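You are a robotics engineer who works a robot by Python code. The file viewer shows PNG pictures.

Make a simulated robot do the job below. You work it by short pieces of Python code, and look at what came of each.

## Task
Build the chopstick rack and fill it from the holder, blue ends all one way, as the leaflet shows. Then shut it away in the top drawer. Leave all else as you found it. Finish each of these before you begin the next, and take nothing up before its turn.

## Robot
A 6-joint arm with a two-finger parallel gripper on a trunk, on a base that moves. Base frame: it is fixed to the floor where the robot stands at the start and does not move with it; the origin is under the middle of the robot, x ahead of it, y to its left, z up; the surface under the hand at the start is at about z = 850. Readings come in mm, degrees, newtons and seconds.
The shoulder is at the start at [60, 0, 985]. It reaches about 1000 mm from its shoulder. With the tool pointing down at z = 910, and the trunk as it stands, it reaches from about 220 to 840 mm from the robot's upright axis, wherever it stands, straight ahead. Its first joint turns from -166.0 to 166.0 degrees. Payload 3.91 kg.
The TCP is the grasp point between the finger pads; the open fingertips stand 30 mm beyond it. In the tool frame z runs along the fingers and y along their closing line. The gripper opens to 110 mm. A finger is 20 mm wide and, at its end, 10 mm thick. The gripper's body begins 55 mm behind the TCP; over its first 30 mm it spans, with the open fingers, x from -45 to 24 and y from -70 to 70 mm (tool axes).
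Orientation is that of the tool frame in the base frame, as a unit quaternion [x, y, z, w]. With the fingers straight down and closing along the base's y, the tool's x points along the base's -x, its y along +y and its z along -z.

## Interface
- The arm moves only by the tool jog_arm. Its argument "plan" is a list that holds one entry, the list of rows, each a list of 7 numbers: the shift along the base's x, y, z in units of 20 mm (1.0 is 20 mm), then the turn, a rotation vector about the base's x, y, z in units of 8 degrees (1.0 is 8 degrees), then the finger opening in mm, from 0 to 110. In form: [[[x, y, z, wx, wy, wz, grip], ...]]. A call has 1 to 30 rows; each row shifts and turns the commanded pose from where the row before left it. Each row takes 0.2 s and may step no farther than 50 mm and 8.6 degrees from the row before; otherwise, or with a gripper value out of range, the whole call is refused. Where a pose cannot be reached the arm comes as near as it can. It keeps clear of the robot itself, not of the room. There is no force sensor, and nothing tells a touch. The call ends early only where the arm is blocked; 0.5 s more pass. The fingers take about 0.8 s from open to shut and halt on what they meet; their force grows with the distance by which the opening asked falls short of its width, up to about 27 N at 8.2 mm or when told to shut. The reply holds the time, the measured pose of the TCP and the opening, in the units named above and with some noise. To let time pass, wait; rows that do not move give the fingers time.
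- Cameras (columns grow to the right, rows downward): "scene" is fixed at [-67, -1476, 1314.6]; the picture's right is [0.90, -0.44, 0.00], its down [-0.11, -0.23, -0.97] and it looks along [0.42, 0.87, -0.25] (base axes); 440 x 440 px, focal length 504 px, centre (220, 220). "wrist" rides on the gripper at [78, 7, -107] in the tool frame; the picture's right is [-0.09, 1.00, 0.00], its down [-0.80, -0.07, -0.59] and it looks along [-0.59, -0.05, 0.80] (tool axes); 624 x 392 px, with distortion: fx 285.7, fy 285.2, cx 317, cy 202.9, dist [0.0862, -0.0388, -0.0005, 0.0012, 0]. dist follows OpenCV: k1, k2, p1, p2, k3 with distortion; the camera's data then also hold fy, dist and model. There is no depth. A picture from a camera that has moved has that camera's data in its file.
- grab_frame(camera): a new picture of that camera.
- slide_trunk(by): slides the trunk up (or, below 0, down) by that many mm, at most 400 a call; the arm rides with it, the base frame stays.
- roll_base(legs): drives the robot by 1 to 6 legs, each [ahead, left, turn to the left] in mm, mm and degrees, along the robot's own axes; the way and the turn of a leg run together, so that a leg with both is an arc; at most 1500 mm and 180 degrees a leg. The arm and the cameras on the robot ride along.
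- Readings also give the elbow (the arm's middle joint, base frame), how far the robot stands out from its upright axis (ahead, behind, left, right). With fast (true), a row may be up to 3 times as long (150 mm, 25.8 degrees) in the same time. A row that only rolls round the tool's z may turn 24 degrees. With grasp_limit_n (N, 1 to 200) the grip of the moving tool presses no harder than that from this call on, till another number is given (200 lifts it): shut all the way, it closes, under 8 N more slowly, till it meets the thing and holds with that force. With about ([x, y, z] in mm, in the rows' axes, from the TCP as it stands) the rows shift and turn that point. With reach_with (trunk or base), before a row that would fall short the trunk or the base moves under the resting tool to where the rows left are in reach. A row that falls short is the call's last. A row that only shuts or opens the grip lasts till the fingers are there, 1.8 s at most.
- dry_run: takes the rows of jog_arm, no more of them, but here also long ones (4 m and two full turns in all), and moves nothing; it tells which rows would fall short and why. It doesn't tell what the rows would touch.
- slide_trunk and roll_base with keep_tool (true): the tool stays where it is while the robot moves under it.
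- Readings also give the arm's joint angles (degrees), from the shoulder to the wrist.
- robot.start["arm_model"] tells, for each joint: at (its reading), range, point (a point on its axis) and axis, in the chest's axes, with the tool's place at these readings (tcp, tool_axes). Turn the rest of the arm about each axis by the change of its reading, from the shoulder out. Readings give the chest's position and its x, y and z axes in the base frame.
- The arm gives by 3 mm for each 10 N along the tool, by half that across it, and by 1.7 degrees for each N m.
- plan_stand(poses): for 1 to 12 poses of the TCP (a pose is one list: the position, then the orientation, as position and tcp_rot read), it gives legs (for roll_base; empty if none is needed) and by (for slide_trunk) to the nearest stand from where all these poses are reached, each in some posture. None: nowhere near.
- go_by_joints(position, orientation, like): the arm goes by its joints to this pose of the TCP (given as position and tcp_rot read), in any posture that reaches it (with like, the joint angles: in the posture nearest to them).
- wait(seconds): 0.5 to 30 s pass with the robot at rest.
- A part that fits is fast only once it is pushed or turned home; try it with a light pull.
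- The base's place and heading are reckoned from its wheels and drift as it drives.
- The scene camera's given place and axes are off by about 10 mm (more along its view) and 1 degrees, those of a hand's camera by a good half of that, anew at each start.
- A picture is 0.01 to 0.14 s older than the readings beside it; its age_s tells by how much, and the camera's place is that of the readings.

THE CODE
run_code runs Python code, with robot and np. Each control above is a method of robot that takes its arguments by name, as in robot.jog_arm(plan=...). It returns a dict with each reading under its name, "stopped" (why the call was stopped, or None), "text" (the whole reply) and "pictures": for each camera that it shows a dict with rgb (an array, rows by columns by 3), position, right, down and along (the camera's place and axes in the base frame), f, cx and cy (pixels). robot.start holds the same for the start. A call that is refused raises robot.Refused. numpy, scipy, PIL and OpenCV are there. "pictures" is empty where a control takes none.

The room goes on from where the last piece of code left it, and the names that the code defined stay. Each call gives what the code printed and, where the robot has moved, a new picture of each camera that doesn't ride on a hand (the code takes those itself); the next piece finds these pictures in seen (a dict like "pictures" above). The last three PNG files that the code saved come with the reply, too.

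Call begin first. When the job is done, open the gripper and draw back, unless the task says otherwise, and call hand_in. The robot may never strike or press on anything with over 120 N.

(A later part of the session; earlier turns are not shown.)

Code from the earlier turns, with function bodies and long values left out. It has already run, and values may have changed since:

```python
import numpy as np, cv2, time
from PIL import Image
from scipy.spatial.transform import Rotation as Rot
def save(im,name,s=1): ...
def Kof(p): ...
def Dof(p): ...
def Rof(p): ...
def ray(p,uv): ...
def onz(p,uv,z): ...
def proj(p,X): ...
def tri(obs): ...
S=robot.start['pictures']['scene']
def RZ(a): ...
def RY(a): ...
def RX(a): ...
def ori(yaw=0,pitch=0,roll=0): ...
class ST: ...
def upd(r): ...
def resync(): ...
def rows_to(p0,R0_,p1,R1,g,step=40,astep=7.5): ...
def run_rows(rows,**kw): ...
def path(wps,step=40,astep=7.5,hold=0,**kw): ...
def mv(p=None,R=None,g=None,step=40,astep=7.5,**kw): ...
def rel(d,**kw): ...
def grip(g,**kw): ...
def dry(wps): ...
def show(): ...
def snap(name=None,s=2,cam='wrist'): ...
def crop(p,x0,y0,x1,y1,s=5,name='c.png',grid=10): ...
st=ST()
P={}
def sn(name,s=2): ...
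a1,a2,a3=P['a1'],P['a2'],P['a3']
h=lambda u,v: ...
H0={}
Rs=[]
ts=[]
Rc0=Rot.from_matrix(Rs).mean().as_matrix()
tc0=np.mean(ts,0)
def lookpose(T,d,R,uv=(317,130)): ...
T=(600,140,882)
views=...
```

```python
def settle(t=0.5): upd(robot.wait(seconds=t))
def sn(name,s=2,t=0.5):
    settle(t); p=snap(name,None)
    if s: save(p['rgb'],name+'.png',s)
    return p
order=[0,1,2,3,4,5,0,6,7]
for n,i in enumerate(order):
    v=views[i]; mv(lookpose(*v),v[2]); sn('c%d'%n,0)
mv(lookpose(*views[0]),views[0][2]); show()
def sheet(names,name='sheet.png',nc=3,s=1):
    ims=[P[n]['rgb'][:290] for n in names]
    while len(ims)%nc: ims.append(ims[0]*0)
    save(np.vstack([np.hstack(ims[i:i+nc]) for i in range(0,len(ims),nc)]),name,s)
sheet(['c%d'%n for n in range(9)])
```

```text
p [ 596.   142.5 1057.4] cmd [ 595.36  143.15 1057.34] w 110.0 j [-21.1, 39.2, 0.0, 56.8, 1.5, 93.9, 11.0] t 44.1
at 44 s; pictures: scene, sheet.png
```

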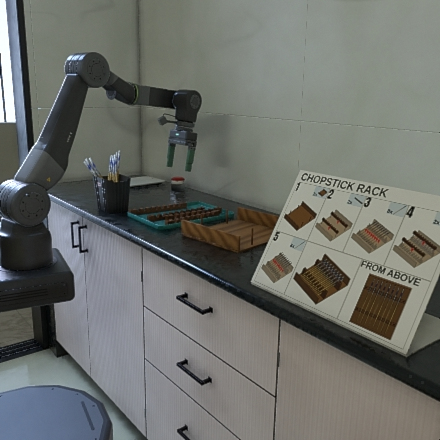

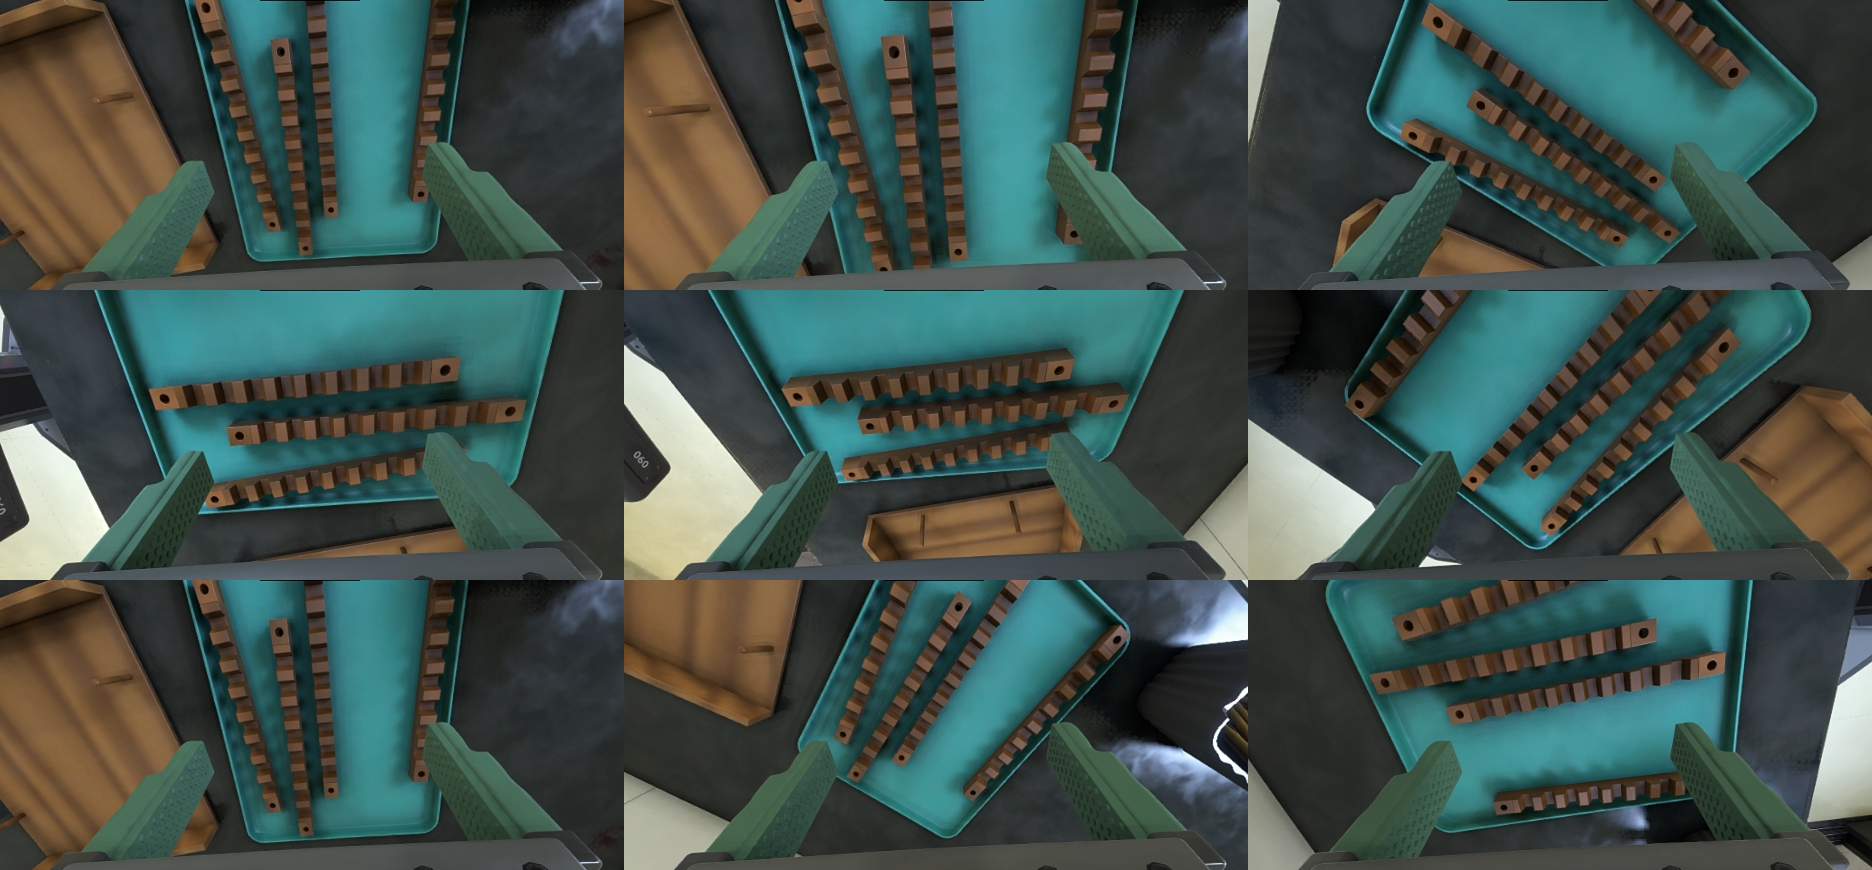

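```python
from scipy.optimize import least_squares
from scipy import ndimage as ndi
names=['c%d'%n for n in range(9)]
ts=[P[n]['tR'].T@(P[n]['position']-P[n]['tcp']) for n in names]; print(np.array(ts))
Rc0=Rot.from_matrix([P[n]['tR'].T@Rof(P[n]) for n in names]).mean().as_matrix(); tc0=np.mean(ts,0)
def hole(p,uv,rad=9):
    u,v=int(round(uv[0])),int(round(uv[1])); W=16
    if u<6 or v<6 or u>617 or v>262: return None
    g=p['rgb'][...,0].astype(float); 
    gp=np.pad(g,W,mode='edge')[v:v+2*W+1,u:u+2*W+1]
    up=cv2.resize(gp,None,fx=4,fy=4,interpolation=cv2.INTER_CUBIC)
    dog=ndi.grey_closing(up,size=(49,49))-up
    best=None
    br=np.percentile(gp[W-8:W+9,W-8:W+9],75); dk=gp[W-6:W+7,W-6:W+7].min()
    lab,n=ndi.label(up<(br+dk)/2)
    for i in range(1,n+1):
        m=lab==i; a=m.sum()/16
        if a<7 or a>130: continue
        if m[0].any() or m[-1].any() or m[:,0].any() or m[:,-1].any(): continue
        cy,cx=ndi.center_of_mass(m); c=np.array([(cx+.5)/4-.5+u-W,(cy+.5)/4-.5+v-W])
        d=np.linalg.norm(c-uv)
        if d<rad and (best is None or d<best[0]): best=(d,c,a)
    return best
Hx={k:np.array(v[0]) for k,v in H0.items()}
Hx['Cn']=onz(a3,h(345,116),883);Hx['Dn']=onz(a3,h(511,115),883)
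obs=[]
for n in names:
    for k,X in Hx.items():
        b=hole(P[n],proj(P[n],X))
        if b: obs.append((n,k,b[1])); print(n,k,b[1],round(b[0],1),b[2])
keys=list(Hx)
def corr(p,x):
    q=dict(p); R=Rof(p); q['position']=p['position']+R@x[3:6]; R=R@Rot.from_rotvec(x[:3],degrees=True).as_matrix()
    q['right'],q['down'],q['along']=R.T; return q
def res(x):
    Q={n:corr(P[n],x) for n in names}
    return np.concatenate([proj(Q[n],x[6+3*keys.index(k):9+3*keys.index(k)])-uv for n,k,uv in obs])
x0=np.r_[np.zeros(6),np.concatenate([Hx[k] for k in keys])]
sol=least_squares(res,x0,loss='soft_l1',f_scale=0.5)
print(sol.x[:6],np.sqrt(np.mean(sol.fun**2)));print(sol.x[6:].reshape(-1,3))
print(np.sqrt(np.diag(np.linalg.inv(sol.jac.T@sol.jac)))[:9]*0.3)
for o,e in zip(obs,sol.fun.reshape(-1,2)): print(o[0],o[1],e)
```

```text
[[  78.19    6.14 -105.  ]
 [  77.27    5.44 -106.73]
 [  77.91    6.46 -104.31]
 [  77.68    5.16 -106.04]
 [  76.67    5.64 -105.26]
 [  76.3     7.4  -106.52]
 [  78.75    6.86 -105.99]
 [  75.72    7.22 -106.26]
 [  78.52    7.14 -106.13]]
c0 Af [271.91 224.19] 0.4 20.8125
c0 Bn [280.35  51.24] 0.6 53.9375
c0 Bf [305.22 248.  ] 0.1 18.5
c0 Cf [330.43 209.48] 0.2 23.625
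c0 Df [420.47 193.84] 1.5 27.625
c1 Bn [269.64  51.75] 2.5 95.125
c1 Cf [333.73 251.58] 2.2 38.0625
c1 Df [449.7  233.77] 4.0 41.375
c2 An [164.49 135.37] 4.7 47.4375
c2 Af [368.07 238.44] 2.6 27.9375
c2 Bn [232.29 105.03] 3.4 57.875
c2 Bf [419.27 232.75] 2.4 30.0
c2 Cn [189.54  21.97] 4.8 87.0625
c2 Cf [404.77 179.37] 2.6 40.125
c2 Df [484.86  72.39] 2.9 74.5
c3 An [214.27 209.03] 4.8 37.0625
c3 Bn [239.08 145.47] 5.2 52.25
c3 Bf [509.75 120.9 ] 4.9 71.9375
c3 Cn [164.13 108.28] 6.2 68.0625
c3 Cf [444.66  79.86] 5.4 80.4375
c4 An [227.4  184.29] 6.6 18.4375
c4 Af [430.74 163.22] 6.3 9.25
c4 Bn [245.54 136.05] 6.7 36.3125
c4 Bf [488.95 113.38] 7.3 47.4375
c4 Cn [173.11 106.4 ] 8.4 50.75
c4 Cf [434.6   80.11] 7.9 58.0625
c5 An [303.08 235.93] 5.4 26.25
c5 Af [475.36  57.03] 7.3 76.1875
c5 Bn [285.72 177.82] 4.8 37.5625
c5 Cn [224.76 189.48] 5.6 33.9375
c5 Dn [110.77 113.81] 6.8 59.125
c6 An [203.82   8.55] 1.8 67.6875
c6 Af [272.1  225.09] 0.8 21.4375
c6 Bn [278.77  51.7 ] 0.4 56.9375
c6 Bf [305.66 248.81] 0.6 18.75
c6 Cf [330.59 209.96] 0.8 23.125
c6 Df [420.94 193.62] 1.9 29.9375
c7 Af [218.36 154.  ] 2.0 26.4375
c7 Bn [334.31  26.38] 3.2 50.25
c7 Bf [231.55 193.79] 1.2 20.1875
c7 Cf [277.01 177.34] 1.5 22.4375
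c7 Dn [492.65  59.53] 4.3 50.8125
c7 Df [348.56 212.22] 2.7 19.6875
c8 Af [159.92  45.16] 6.7 80.625
c8 Bn [395.18  52.47] 5.5 81.3125
c8 Bf [136.66 102.42] 5.3 56.6875
c8 Cn [463.45  84.93] 7.0 70.0625
c8 Cf [211.26 133.93] 5.0 48.375
c8 Df [255.5  227.06] 6.0 28.8125
[ 0.06 -0.61 -0.    4.51  0.37  4.77] 1.1668904199878405
[[511.54  36.35 874.17]
 [718.56  97.72 881.04]
 [537.82 101.49 875.95]
 [751.6  139.75 875.26]
 [480.07 125.36 875.62]
 [693.48 165.24 876.12]
 [452.5  230.75 883.21]
 [663.   261.79 877.28]]
[0.1  0.2  0.24 0.76 0.66 1.46 0.77 0.68 0.9 ]
c0 Af [-0.29  0.56]
c0 Bn [ 0.19 -0.01]
c0 Bf [-0.02  0.04]
c0 Cf [0.24 0.23]
c0 Df [0.25 0.67]
c1 Bn [-0.26 -1.04]
c1 Cf [-0.4  -1.32]
c1 Df [-0.19 -0.99]
c2 An [-0.88 -0.23]
c2 Af [-0.93  1.91]
c2 Bn [-0.62 -0.15]
c2 Bf [-0.01  0.74]
c2 Cn [-0.6 -0.2]
c2 Cf [-0.08  0.46]
c2 Df [-0.03  0.13]
c3 An [1.61 0.33]
c3 Bn [1.63 0.14]
c3 Bf [2.01 0.11]
c3 Cn [2.28 0.28]
c3 Cf [ 1.57 -0.15]
c4 An [-0.04  0.04]
c4 Af [ 3.02 -8.62]
c4 Bn [-0.16  0.19]
c4 Bf [-0.28 -0.19]
c4 Cn [-0.04  0.13]
c4 Cf [-0.48 -0.03]
c5 An [ 0.02 -0.09]
c5 Af [-0.16  0.43]
c5 Bn [-0.31 -0.76]
c5 Cn [-0.14 -0.86]
c5 Dn [-0.45 -0.21]
c6 An [0.41 0.  ]
c6 Af [0.41 0.57]
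c6 Bn [0.84 0.55]
c6 Bf [ 0.69 -0.05]
c6 Cf [0.82 0.16]
c6 Df [0.69 0.46]
c7 Af [-0.87 -1.08]
c7 Bn [-1.24 -2.01]
c7 Bf [-0.67 -1.12]
c7 Cf [-0.61 -0.86]
c7 Dn [-0.88 -0.52]
c7 Df [-0.45 -0.69]
c8 Af [0.53 0.83]
c8 Bn [-0.41  0.3 ]
c8 Bf [1.15 0.1 ]
c8 Cn [0.08 0.17]
c8 Cf [0.17 0.29]
c8 Df [0.18 0.19]
at 44 s; pictures: none, as the robot has not moved
```

```python
obs=[o for o in obs if not(o[0]=='c4' and o[1]=='Af')]
def variant(p,mode):
    q=dict(p)
    if mode[0]=='t': q['position']=p['tcp']+p['tR']@tc0
    if mode[0]=='m': q['position']=(p['position']+p['tcp']+p['tR']@tc0)/2
    if mode[1]=='t': q['right'],q['down'],q['along']=(p['tR']@Rc0).T
    return q
for mode in ['cc','tc','tt','ct','mc']:
    V={n:variant(P[n],mode) for n in names}
    def res(x):
        Q={n:corr(V[n],x) for n in names}
        return np.concatenate([proj(Q[n],x[6+3*keys.index(k):9+3*keys.index(k)])-uv for n,k,uv in obs])
    sol=least_squares(res,x0)
    print(mode,sol.x[:6],np.sqrt(np.mean(sol.fun**2)))
for n in names: print(n,P[n]['tcp'],Rot.from_matrix((P[n]['tR']@Rc0).T@Rof(P[n])).as_rotvec(degrees=True), P[n]['position']-P[n]['tcp']-P[n]['tR']@tc0)
```

```text
cc [ 0.19 -0.58 -0.03  4.54  0.31  5.87] 0.6618465813191433
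tc [-0.12  0.17 -0.53  1.92 -2.21  8.38] 0.5502627663384324
tt [-0.2   0.35 -0.63  1.21 -2.28  7.49] 0.5779739985445088
ct [ 0.12 -0.41 -0.12  3.87  0.18  5.23] 0.5927043232845638
mc [ 0.04 -0.19 -0.29  3.16 -1.05  7.53] 0.440958508412322
c0 [ 595.8  142.9 1058.3] [-0.05  0.03 -0.11] [-0.81 -0.4  -0.66]
c1 [603.2 144.2 985.9] [-0.04 -0.07  0.06] [ 0.58 -0.85  0.86]
c2 [ 605.5  138.5 1018.5] [ 0.01  0.08 -0.15] [-0.52  0.51 -1.38]
c3 [ 604.2  116.6 1000.7] [-0.02  0.01  0.12] [-1.24 -0.03  0.29]
c4 [ 596.8  168.7 1020.4] [0.07 0.05 0.03] [-0.58 -0.98 -0.4 ]
c5 [ 590.4  121.7 1020.6] [-0.05 -0.05  0.12] [ 0.27 -1.6   0.49]
c6 [ 596.7  143.3 1057.2] [-0.02 -0.03 -0.05] [-1.32  0.25  0.41]
c7 [ 604.7  150.6 1089.3] [-0.04  0.01  0.05] [0.49 1.91 0.14]
c8 [ 597.7  162.2 1020.3] [ 0.12 -0.03 -0.07] [-0.67 -1.07  0.51]
at 44 s; pictures: none, as the robot has not moved
```

```python
def sn(name,s=2,t=0.5):
    settle(t); p=snap(name,None); p['cmd']=st.cp.copy(); p['cR']=st.cR.copy(); p['w']=st.w
    if s: save(p['rgb'],name+'.png',s)
    return p
RC=np.array([682,-135,865.])
mv((670,-135,985),ori(18,-10))
for g in [110,80,50,20,0]:
    grip(g); sn('f%d'%g,0); print(st.w)
grip(110)
sheet(['f110','f80','f50','f20'],nc=2,s=1.5)
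crop(P['f0'],240,110,400,280,6,'c1.png')
crop(P['f50'],210,110,430,280,6,'c2.png')
```

```text
110.0
80.0
49.9
19.8
0.0
at 54 s; pictures: scene, sheet.png, c1.png, c2.png
```

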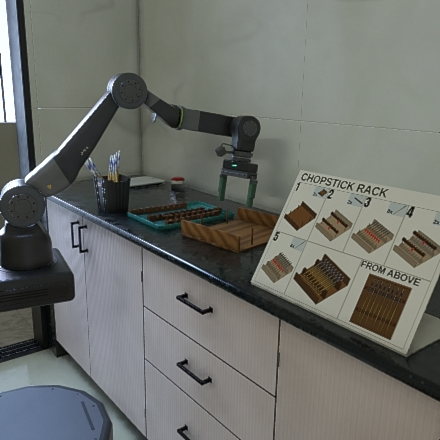

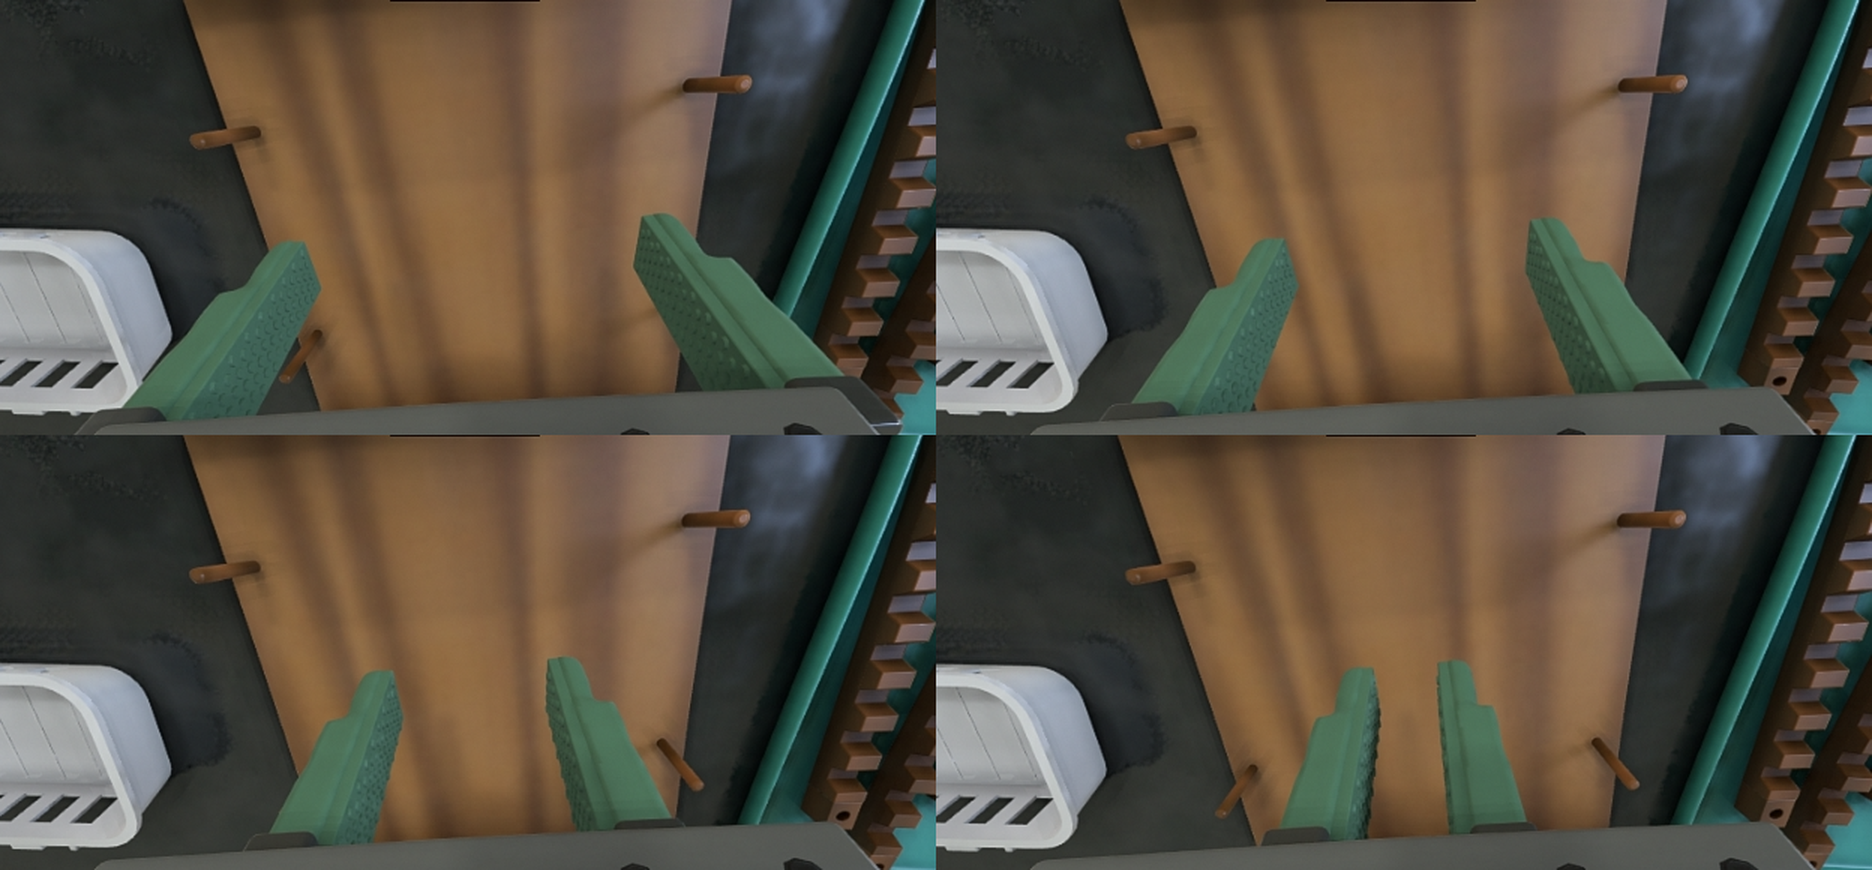

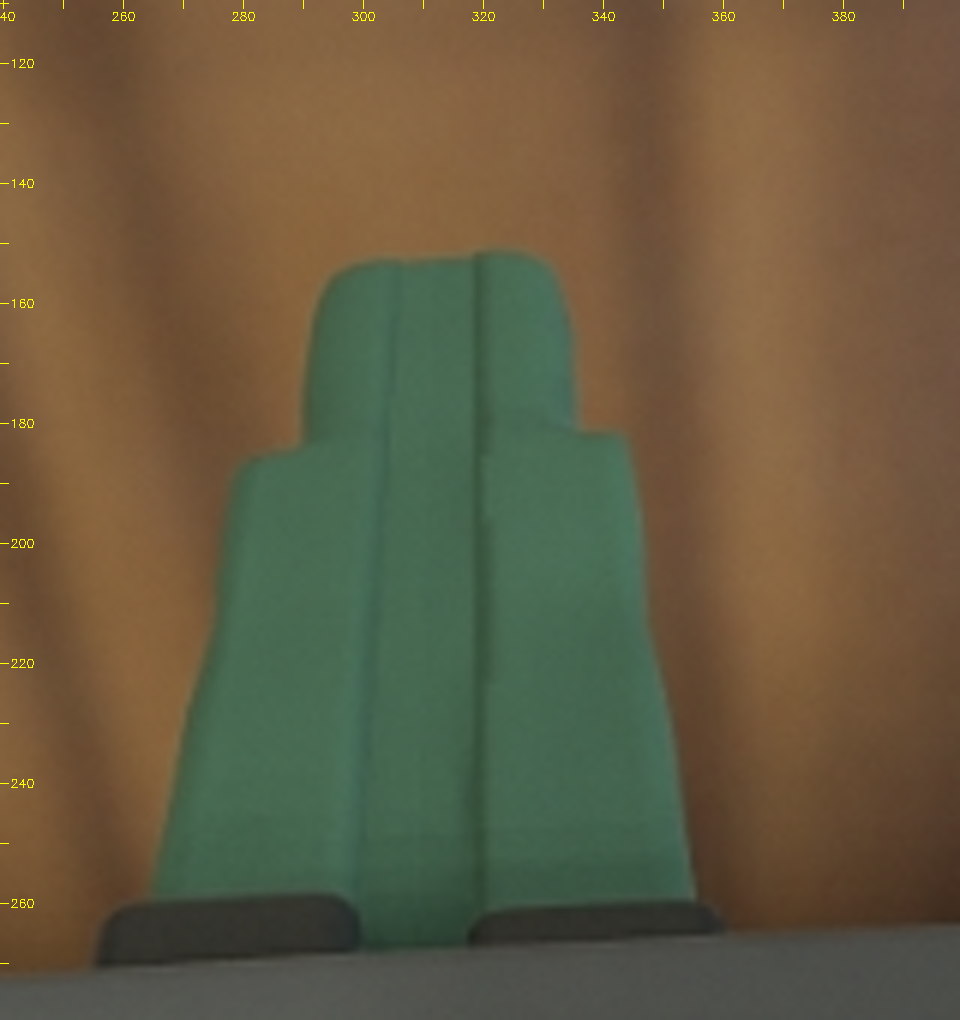

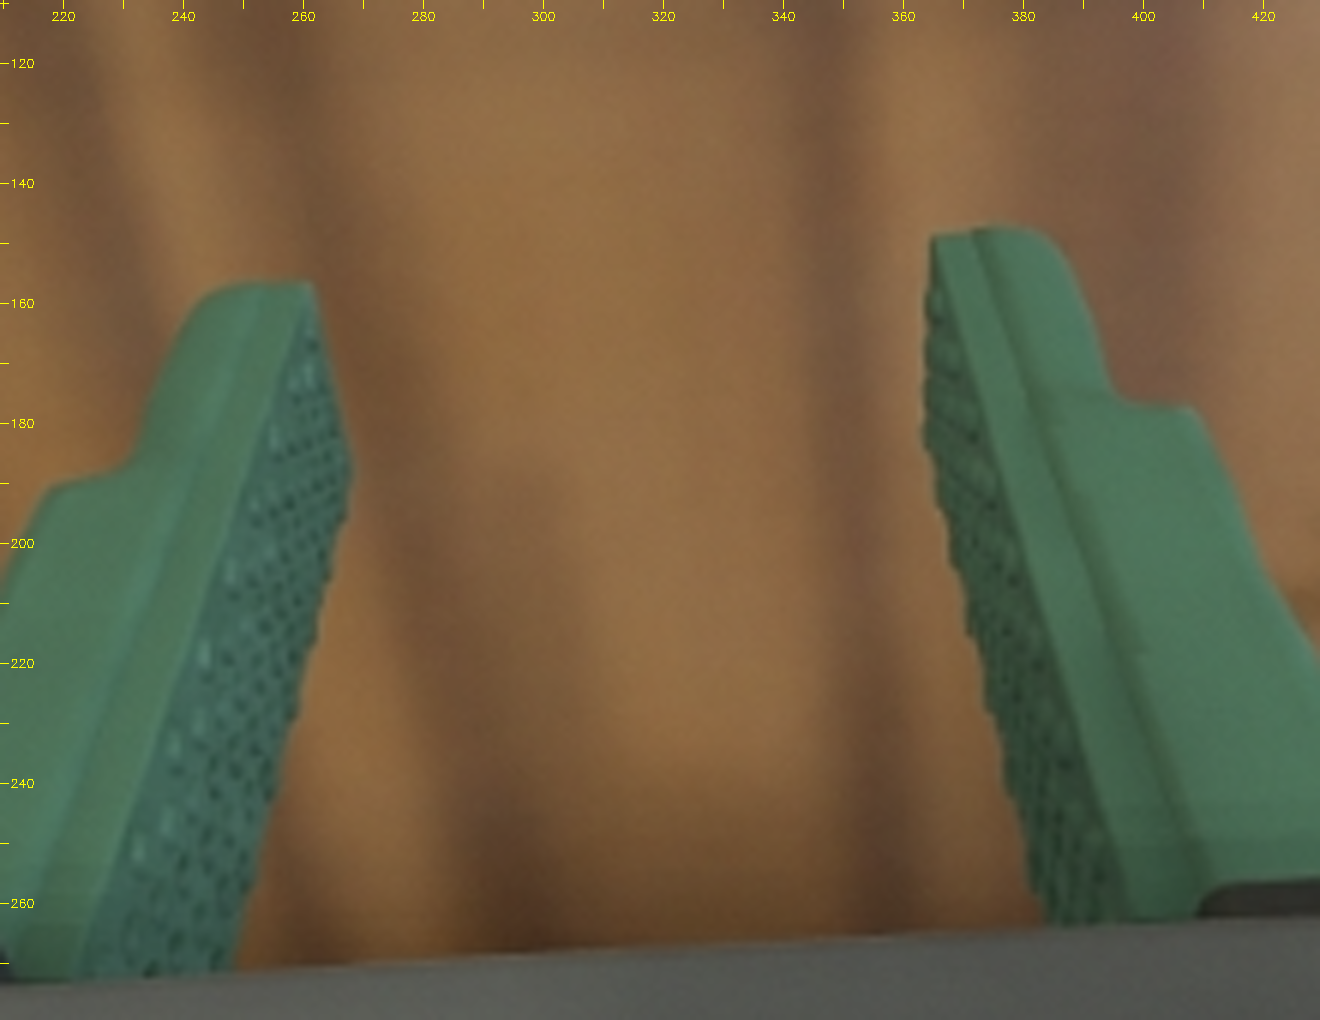

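```python
crop(P['f110'],170,135,250,215,8,'c1.png');crop(P['f110'],400,120,480,200,8,'c2.png')
a=np.hstack([np.array(Image.open('c1.png')),np.array(Image.open('c2.png'))])
crop(P['f20'],270,135,350,215,8,'c1.png');crop(P['f20'],420,30,500,110,8,'c2.png')
b=np.hstack([np.array(Image.open('c1.png')),np.array(Image.open('c2.png'))])
save(np.vstack([a,b]),'c.png')
import os; os.remove('c1.png'); os.remove('c2.png')
```

```text
at 54 s; pictures: c.png
```

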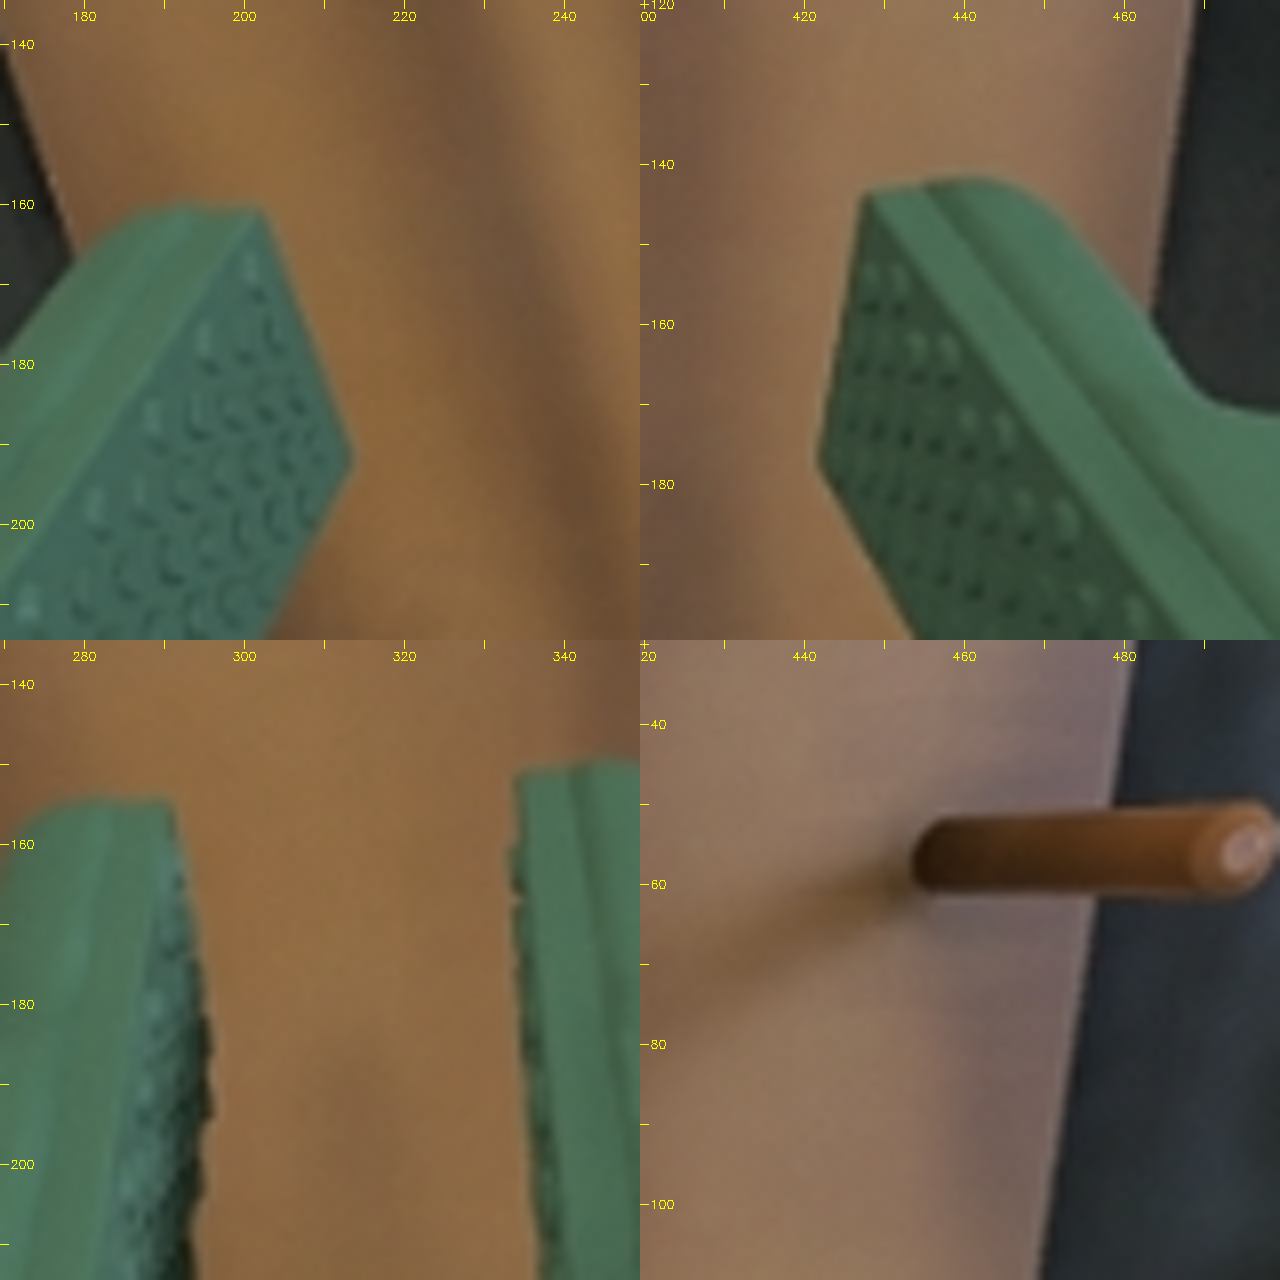

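```python
PG={'NL':np.array([592,-52,908.]),'FL':np.array([706,-13,908.]),'FR':np.array([775,-217,908.]),'NR':np.array([661,-256,908.])}
mid=lambda a,b:(PG[a]+PG[b])/2
pv=[(mid('NL','FL'),170,ori(-71,0),(317,70)),(mid('NR','FR'),170,ori(-71,0),(317,70)),(RC+[0,0,40],260,ori(-71,-10),(317,140)),(mid('NL','NR'),180,ori(19,0),(317,70)),(mid('FL','FR'),180,ori(19,0),(317,70)),(mid('NR','FR'),170,ori(109,0),(317,70)),(mid('NL','FL'),170,ori(109,0),(317,70))]
for v in pv:
    q=lookpose(*v); print(q,dry([(q,v[2])]))
```

```text
[659.99 -74.81 968.76] every row is in reach
[ 728.99 -278.81  968.76] every row is in reach
[ 683.19 -129.34 1039.47] every row is in reach
[ 666.87 -143.49  978.56] every row is in reach
[ 780.87 -104.49  978.56] every row is in reach
[ 707.01 -194.19  968.76] every row is in reach
[638.01   9.81 968.76] every row is in reach
at 54 s; pictures: scene
```

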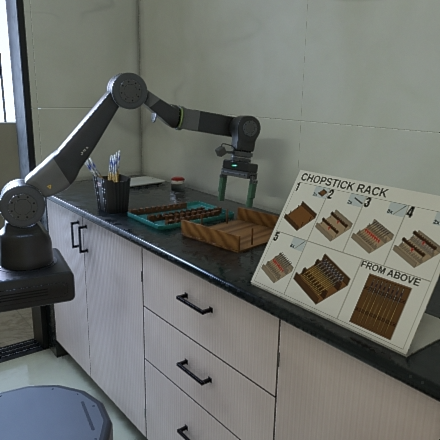

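```python
mv((670,-135,1000),ori(-30,0))
for i,v in enumerate(pv):
    mv(lookpose(*v),v[2]); sn('p%d'%i,0)
mv((620,-50,1020),ori(19,0));show()
sheet(['p%d'%i for i in range(7)])
```

```text
p [ 617.6  -50.6 1021. ] cmd [ 620.  -50. 1020.] w 110.1 j [-1.5, 36.8, 0.0, 66.8, 0.0, 76.4, -17.9] t 76.4
at 76 s; pictures: scene, sheet.png
```

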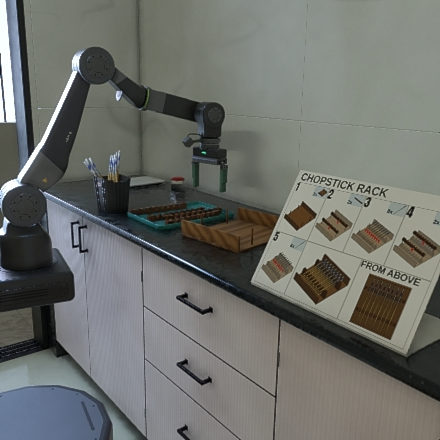

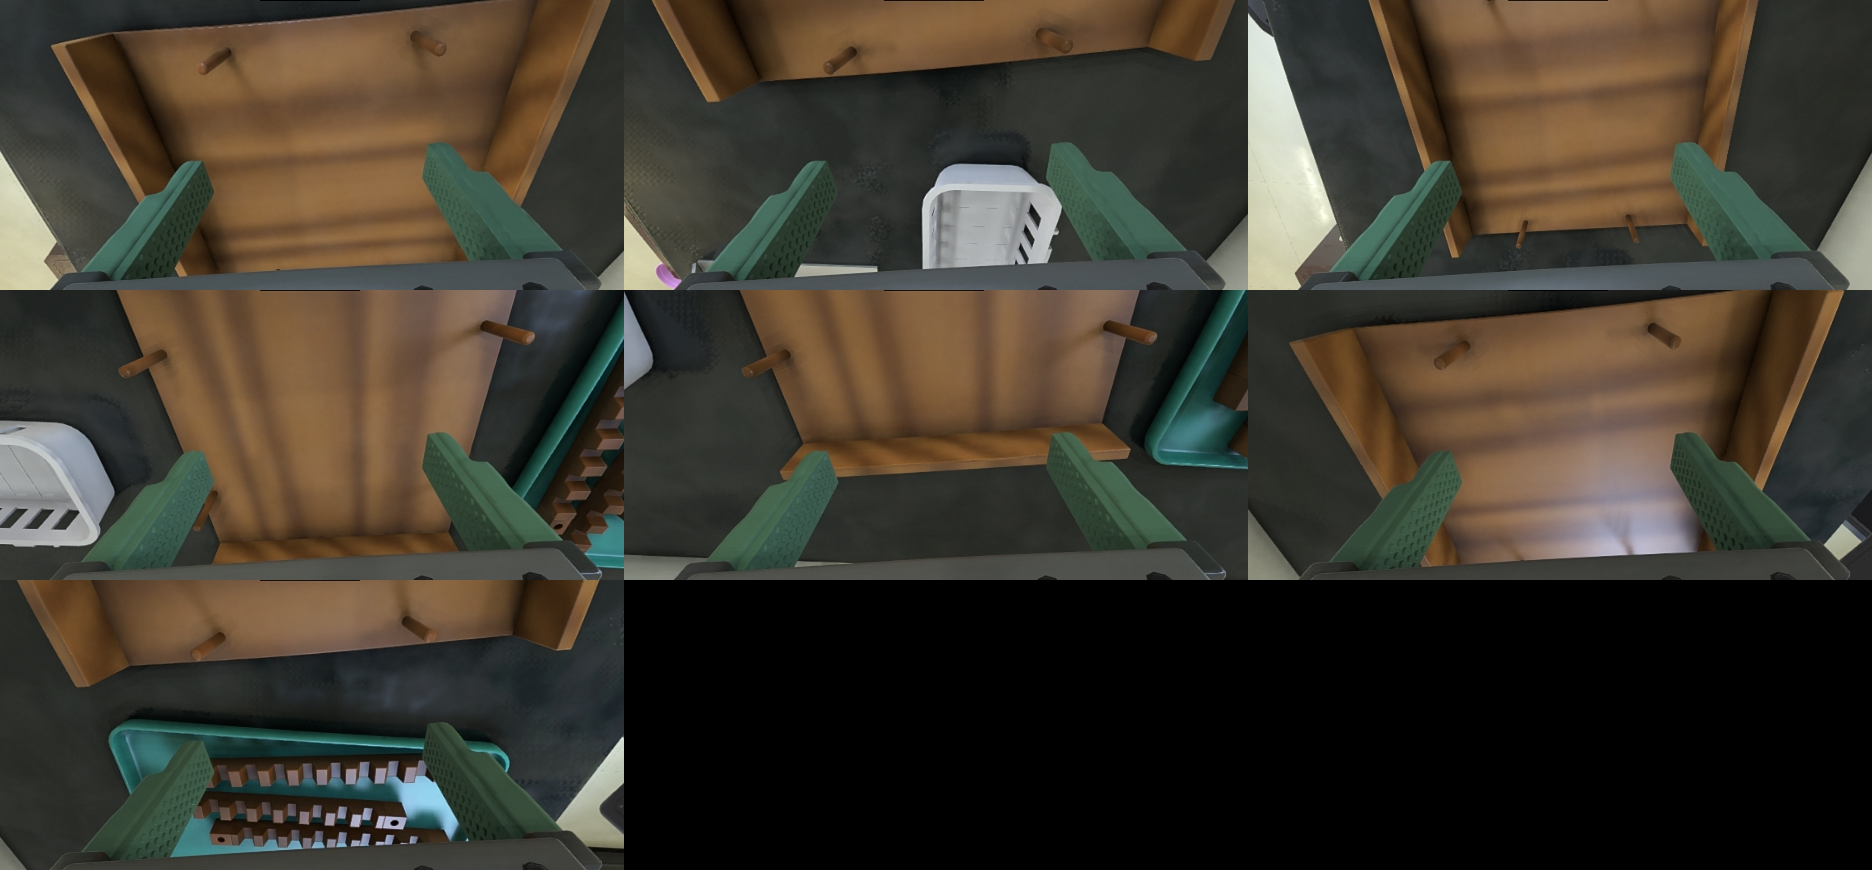

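```python
def tiles(items,W=16,s=8,nc=5,name='t.png',gain=1.4):
    ims=[]
    for p,uv,lab in items:
        u,v=int(round(uv[0])),int(round(uv[1]))
        g=np.pad(p['rgb'],((W,W),(W,W),(0,0)))[v:v+2*W+1,u:u+2*W+1]
        g=np.clip(cv2.resize(g,None,fx=s,fy=s,interpolation=cv2.INTER_CUBIC)*gain,0,255).astype(np.uint8)
        for k in range(-W//5*5+5,W+1,5):
            X=int((k+W+.5)*s); cv2.line(g,(X,0),(X,10 if k==0 else 5),(255,255,0),1); cv2.line(g,(0,X),(10 if k==0 else 5,X),(255,255,0),1)
        cv2.drawMarker(g,(int((uv[0]-u+W+.5)*s),int((uv[1]-v+W+.5)*s)),(0,255,255),cv2.MARKER_CROSS,7,1)
        cv2.putText(g,'%s %d,%d'%(lab,u,v),(12,g.shape[0]-6),0,0.45,(255,255,255),1)
        ims.append(g)
    while len(ims)%nc: ims.append(ims[0]*0)
    save(np.vstack([np.hstack(ims[i:i+nc]) for i in range(0,len(ims),nc)]),name)
po=[('p0','NL',(202,69)),('p0','FL',(441,50)),('p1','NR',(205,68)),('p1','FR',(444,47)),('p3','NR',(124,83)),('p3','NL',(530,49)),('p4','FR',(123,82)),('p4','FL',(528,48)),('p5','FR',(191,73)),('p5','NR',(427,53)),('p6','FL',(196,75)),('p6','NL',(432,57)),('f20','NL',(495,55)),('f20','NR',(130,94))]
tiles([(P[n],uv,n+k) for n,k,uv in po])
```

```text
at 76 s; pictures: t.png
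```

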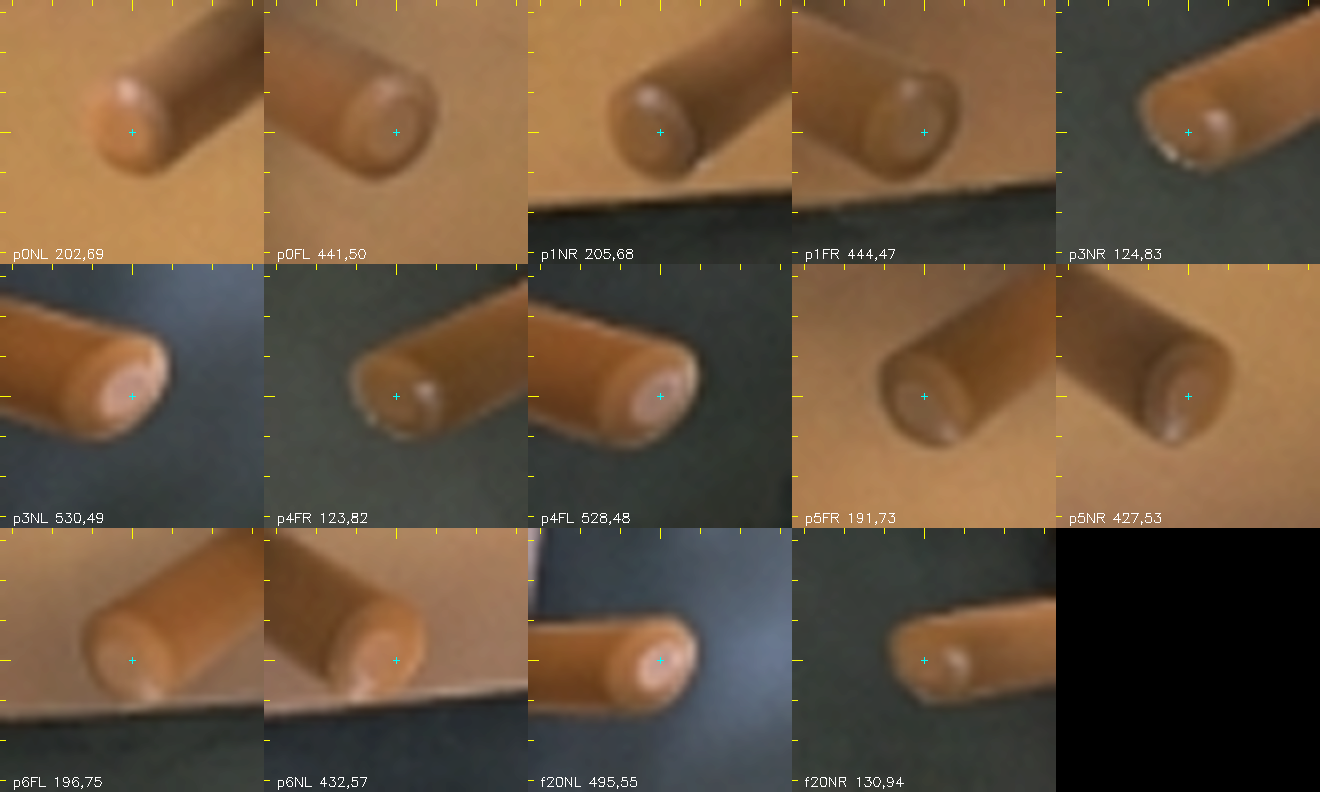

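```python
pobs=[('p0','NL',(200.6,69.1)),('p0','FL',(440.6,49.9)),('p1','NR',(203.1,68.4)),('p1','FR',(443.3,46.5)),('p3','NR',(122.8,82.4)),('p3','NL',(529.2,48.3)),('p4','FR',(122,82)),('p4','FL',(527.4,48)),('p5','FR',(190.4,73.7)),('p5','NR',(427.6,52.8)),('p6','FL',(194.8,75)),('p6','NL',(430.1,56.6)),('f20','NL',(495,55.2)),('f20','NR',(129.8,94))]
allobs=obs+[(n,k,np.array(uv)) for n,k,uv in pobs]
vn=sorted({o[0] for o in allobs}); X0={**Hx,**PG}; keys=list(X0)
allv=[n for n in P if n[0] in 'cpf']
Rc0=Rot.from_matrix([P[n]['tR'].T@Rof(P[n]) for n in allv]).mean().as_matrix(); tc0=np.mean([P[n]['tR'].T@(P[n]['position']-P[n]['tcp']) for n in allv],0);print(tc0)
def toolpose(p):
    R=Rot.from_matrix([p['tR'],Rof(p)@Rc0.T]).mean().as_matrix()
    return (p['tcp']+p['position']-R@tc0)/2,R
def camfrom(p,t,R,Rc,tc):
    q=dict(p); q['position']=t+R@tc; q['right'],q['down'],q['along']=(R@Rc).T; q['T']=t;q['TR']=R; return q
fobs=[(110,1,-1,(202.2,160.4)),(110,-1,-1,(213.8,191.8)),(110,1,1,(427.5,143.4)),(110,-1,1,(421.4,177)),(19.8,1,-1,(291.2,154.4)),(19.8,1,1,(333.8,151)),(49.9,1,-1,(261.5,156.3)),(49.9,1,1,(364.5,148.5)),(49.9,-1,-1,(268.3,187.5))]
TP={n:toolpose(P[n]) for n in vn}
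nk=len(keys)
def unpack(x):
    return Rc0@Rot.from_rotvec(x[:3],degrees=True).as_matrix(), tc0+x[3:6]
def res(x,usef=True):
    Rc,tc=unpack(x); X=x[9:9+3*nk].reshape(-1,3); d=x[9+3*nk:].reshape(-1,6); out=[]
    Q={n:camfrom(P[n],TP[n][0]+d[i,:3],Rot.from_rotvec(d[i,3:],degrees=True).as_matrix()@TP[n][1],Rc,tc) for i,n in enumerate(vn)}
    for n,k,uv in allobs: out.append((proj(Q[n],X[keys.index(k)])-uv)/0.25)
    q=camfrom(P['f0'],np.zeros(3),np.eye(3),Rc,tc)
    for w,sx,sy,uv in fobs: out.append((proj(q,(sx*(10+x[8]),sy*(w/2+x[6]),30+x[7]))-uv)/0.3*usef)
    out+= [d[:,:3].ravel()/0.45,d[:,3:].ravel()/0.06,x[:3]/0.7,x[3:6]/5,x[6:9]/[0.5,1,0.5]]
    return np.concatenate(out)
x0=np.r_[np.zeros(9),np.concatenate([X0[k] for k in keys]),np.zeros(6*len(vn))]
for usef in [False,True]:
    sol=least_squares(res,x0,args=(usef,))
    print(sol.x[:9],'cost',2*sol.cost,len(sol.fun)-len(x0)); print(np.sqrt(np.diag(np.linalg.inv(sol.jac.T@sol.jac)))[:9])
    XX=dict(zip(keys,sol.x[9:9+3*nk].reshape(-1,3)))
    for k in keys: print(k,XX[k])
    print([np.linalg.norm(XX[a]-XX[b]).round(1) for a,b in [('An','Af'),('Bn','Bf'),('Cn','Cf'),('Dn','Df'),('NL','NR'),('FL','FR'),('NL','FL'),('NR','FR')]])
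print(sol.fun[2*len(allobs):2*len(allobs)+18]*.3)
print(sol.x[9+3*nk:].reshape(-1,6))
```

```text
[  77.41    6.44 -105.59]
[-0.06  0.09 -0.36 -3.11  1.63  5.33  0.    0.   -0.  ] cost 29.63886639780862 106
[0.1  0.08 0.11 0.37 0.35 1.2  0.5  1.   0.5 ]
An [513.86  38.07 876.26]
Af [720.53  99.31 875.98]
Bn [538.6  101.66 876.56]
Bf [750.38 141.72 875.96]
Cn [481.31 124.82 876.58]
Cf [692.57 166.31 876.31]
Dn [449.18 230.68 877.18]
Df [661.88 262.69 876.18]
NL [593.68 -50.05 908.41]
FL [707.27 -11.08 907.81]
FR [ 777.72 -215.65  907.62]
NR [ 664.11 -254.68  908.04]
[np.float64(215.6), np.float64(215.5), np.float64(215.3), np.float64(215.1), np.float64(216.4), np.float64(216.4), np.float64(120.1), np.float64(120.1)]
[-0.06  0.09 -0.31 -3.17  1.56  5.52  0.82 -0.03 -0.46] cost 39.17413466301036 106
[0.09 0.06 0.06 0.28 0.19 0.81 0.09 0.74 0.06]
An [513.8   38.19 876.15]
Af [720.45  99.22 875.89]
Bn [538.6  101.72 876.47]
Bf [750.3  141.58 875.92]
Cn [481.35 124.93 876.49]
Cf [692.54 166.21 876.26]
Dn [449.26 230.8  876.97]
Df [661.99 262.6  876.08]
NL [593.78 -49.99 908.29]
FL [707.36 -11.13 907.7 ]
FR [ 777.67 -215.71  907.41]
NR [ 664.04 -254.64  907.85]
[np.float64(215.5), np.float64(215.4), np.float64(215.2), np.float64(215.1), np.float64(216.4), np.float64(216.3), np.float64(120.0), np.float64(120.1)]
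[ 0.06 -0.07 -0.01 -0.33 -0.21 -0.    0.3   0.09 -0.09 -0.17  0.03  0.02 -0.08  0.05 -0.16  0.12  0.2   0.34]
[[ 0.04 -0.01 -0.11  0.    0.   -0.02]
 [-0.01 -0.39 -0.3  -0.02  0.   -0.01]
 [-0.41  0.24  0.13  0.01  0.01  0.02]
 [ 0.65  0.08  0.2   0.   -0.04 -0.  ]
 [-0.36 -0.27 -0.16 -0.01  0.03 -0.  ]
 [-0.09  0.16  0.35  0.01  0.01 -0.03]
 [-0.01  0.6  -0.28  0.03  0.01  0.02]
 [ 0.29 -0.41  0.06 -0.03 -0.03  0.02]
 [-0.09  0.01  0.12  0.    0.01 -0.  ]
 [ 0.55  0.36  0.21  0.01 -0.01 -0.  ]
 [-0.17 -0.01  0.15  0.    0.   -0.01]
 [-0.21  0.03 -0.19 -0.    0.   -0.  ]
 [-0.67 -0.01  0.07  0.    0.02 -0.  ]
 [ 0.7   0.01  0.07 -0.   -0.02  0.  ]
 [-0.2   0.02  0.04 -0.    0.   -0.  ]
 [-0.01 -0.41 -0.35 -0.   -0.    0.03]]
at 76 s; pictures: none, as the robot has not moved
```

```python
Rc,tc=unpack(sol.x); print(Rc,tc)
def cal(p):
    t,R=toolpose(p); return camfrom(p,t,R,Rc,tc)
C={n:cal(p) for n,p in P.items()}
dd=sol.x[9+3*nk:].reshape(-1,6)
for i,n in enumerate(vn): C[n]=camfrom(P[n],TP[n][0]+dd[i,:3],Rot.from_rotvec(dd[i,3:],degrees=True).as_matrix()@TP[n][1],Rc,tc)
def sn(name,s=2,t=0.5):
    settle(t); p=snap(name,None); p['cmd']=st.cp.copy(); p['cR']=st.cR.copy(); p['w']=st.w
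    C[name]=cal(p)
    if s: save(p['rgb'],name+'.png',s)
    return C[name]
def ortho(q,O,ex,ey,xr,yr,s=5,grid=10,gain=1.3):
    xs=np.arange(xr[0],xr[1],1/s);ys=np.arange(yr[0],yr[1],1/s)
    G=np.array(O,float)+xs[None,:,None]*np.array(ex,float)+ys[:,None,None]*np.array(ey,float)
    Xc=(G-q['position'])@Rof(q); z=np.maximum(Xc[...,2],1e-3); x=Xc[...,0]/z;y=Xc[...,1]/z
    k1,k2,p1,p2,k3=Dof(q); r2=x*x+y*y; f=1+k1*r2+k2*r2*r2
    u=(x*f+2*p1*x*y+p2*(r2+2*x*x))*q['f']+q['cx']; v=(y*f+p1*(r2+2*y*y)+2*p2*x*y)*q.get('fy',q['f'])+q['cy']
    u[r2>2.2]=-50
    im=cv2.remap(q['rgb'],u.astype(np.float32),v.astype(np.float32),cv2.INTER_CUBIC)
    im=np.clip(im*gain,0,255).astype(np.uint8)
    if grid:
        for a in range(int(np.ceil(xr[0]/grid))*grid,int(xr[1]),grid):
            X=int(round((a-xr[0])*s)); cv2.line(im,(X,0),(X,8),(255,255,0),1)
            if a%(2*grid)==0: cv2.putText(im,str(a),(X-10,20),0,0.4,(255,255,0),1)
        for a in range(int(np.ceil(yr[0]/grid))*grid,int(yr[1]),grid):
            Y=int(round((a-yr[0])*s)); cv2.line(im,(0,Y),(8,Y),(255,255,0),1)
            if a%(2*grid)==0: cv2.putText(im,str(a),(10,Y+4),0,0.4,(255,255,0),1)
    return im
def unit(v): v=np.array(v,float); return v/np.linalg.norm(v)
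Z=np.array([0,0,1.])
O=(XX['Cn']+XX['Cf'])/2; ex=unit(XX['Cf']-XX['Cn']); ey=-np.cross(Z,ex)
a=ortho(C['c3'],O,ex,ey,(-125,125),(-20,20),7)
b=ortho(C['c1'],O,ex,ey,(-125,125),(-20,50),7)
c=ortho(C['c4'],O-ey*7,ex,-Z,(-125,125),(-10,30),7)
save(np.vstack([a,b,c]),'o.png')
RO=np.mean([XX[k] for k in PG],0); 
eu=unit((XX['FL']+XX['FR']-XX['NL']-XX['NR'])*[1,1,0]); ev=unit((XX['NL']+XX['FL']-XX['NR']-XX['FR'])*[1,1,0])
print(RO,np.degrees(np.arctan2(eu[1],eu[0])),np.degrees(np.arctan2(ev[1],ev[0])))
save(C['p0']['rgb'],'w1.png',2);save(C['p6']['rgb'],'w2.png',2)
```

```text
[[-0.08 -0.8  -0.59]
 [ 1.   -0.07 -0.05]
 [ 0.   -0.6   0.8 ]] [  74.24    8.   -100.07]
[ 685.71 -132.87  907.81] 18.900006624096896 108.95700583420297
at 76 s; pictures: o.png, w1.png, w2.png
```

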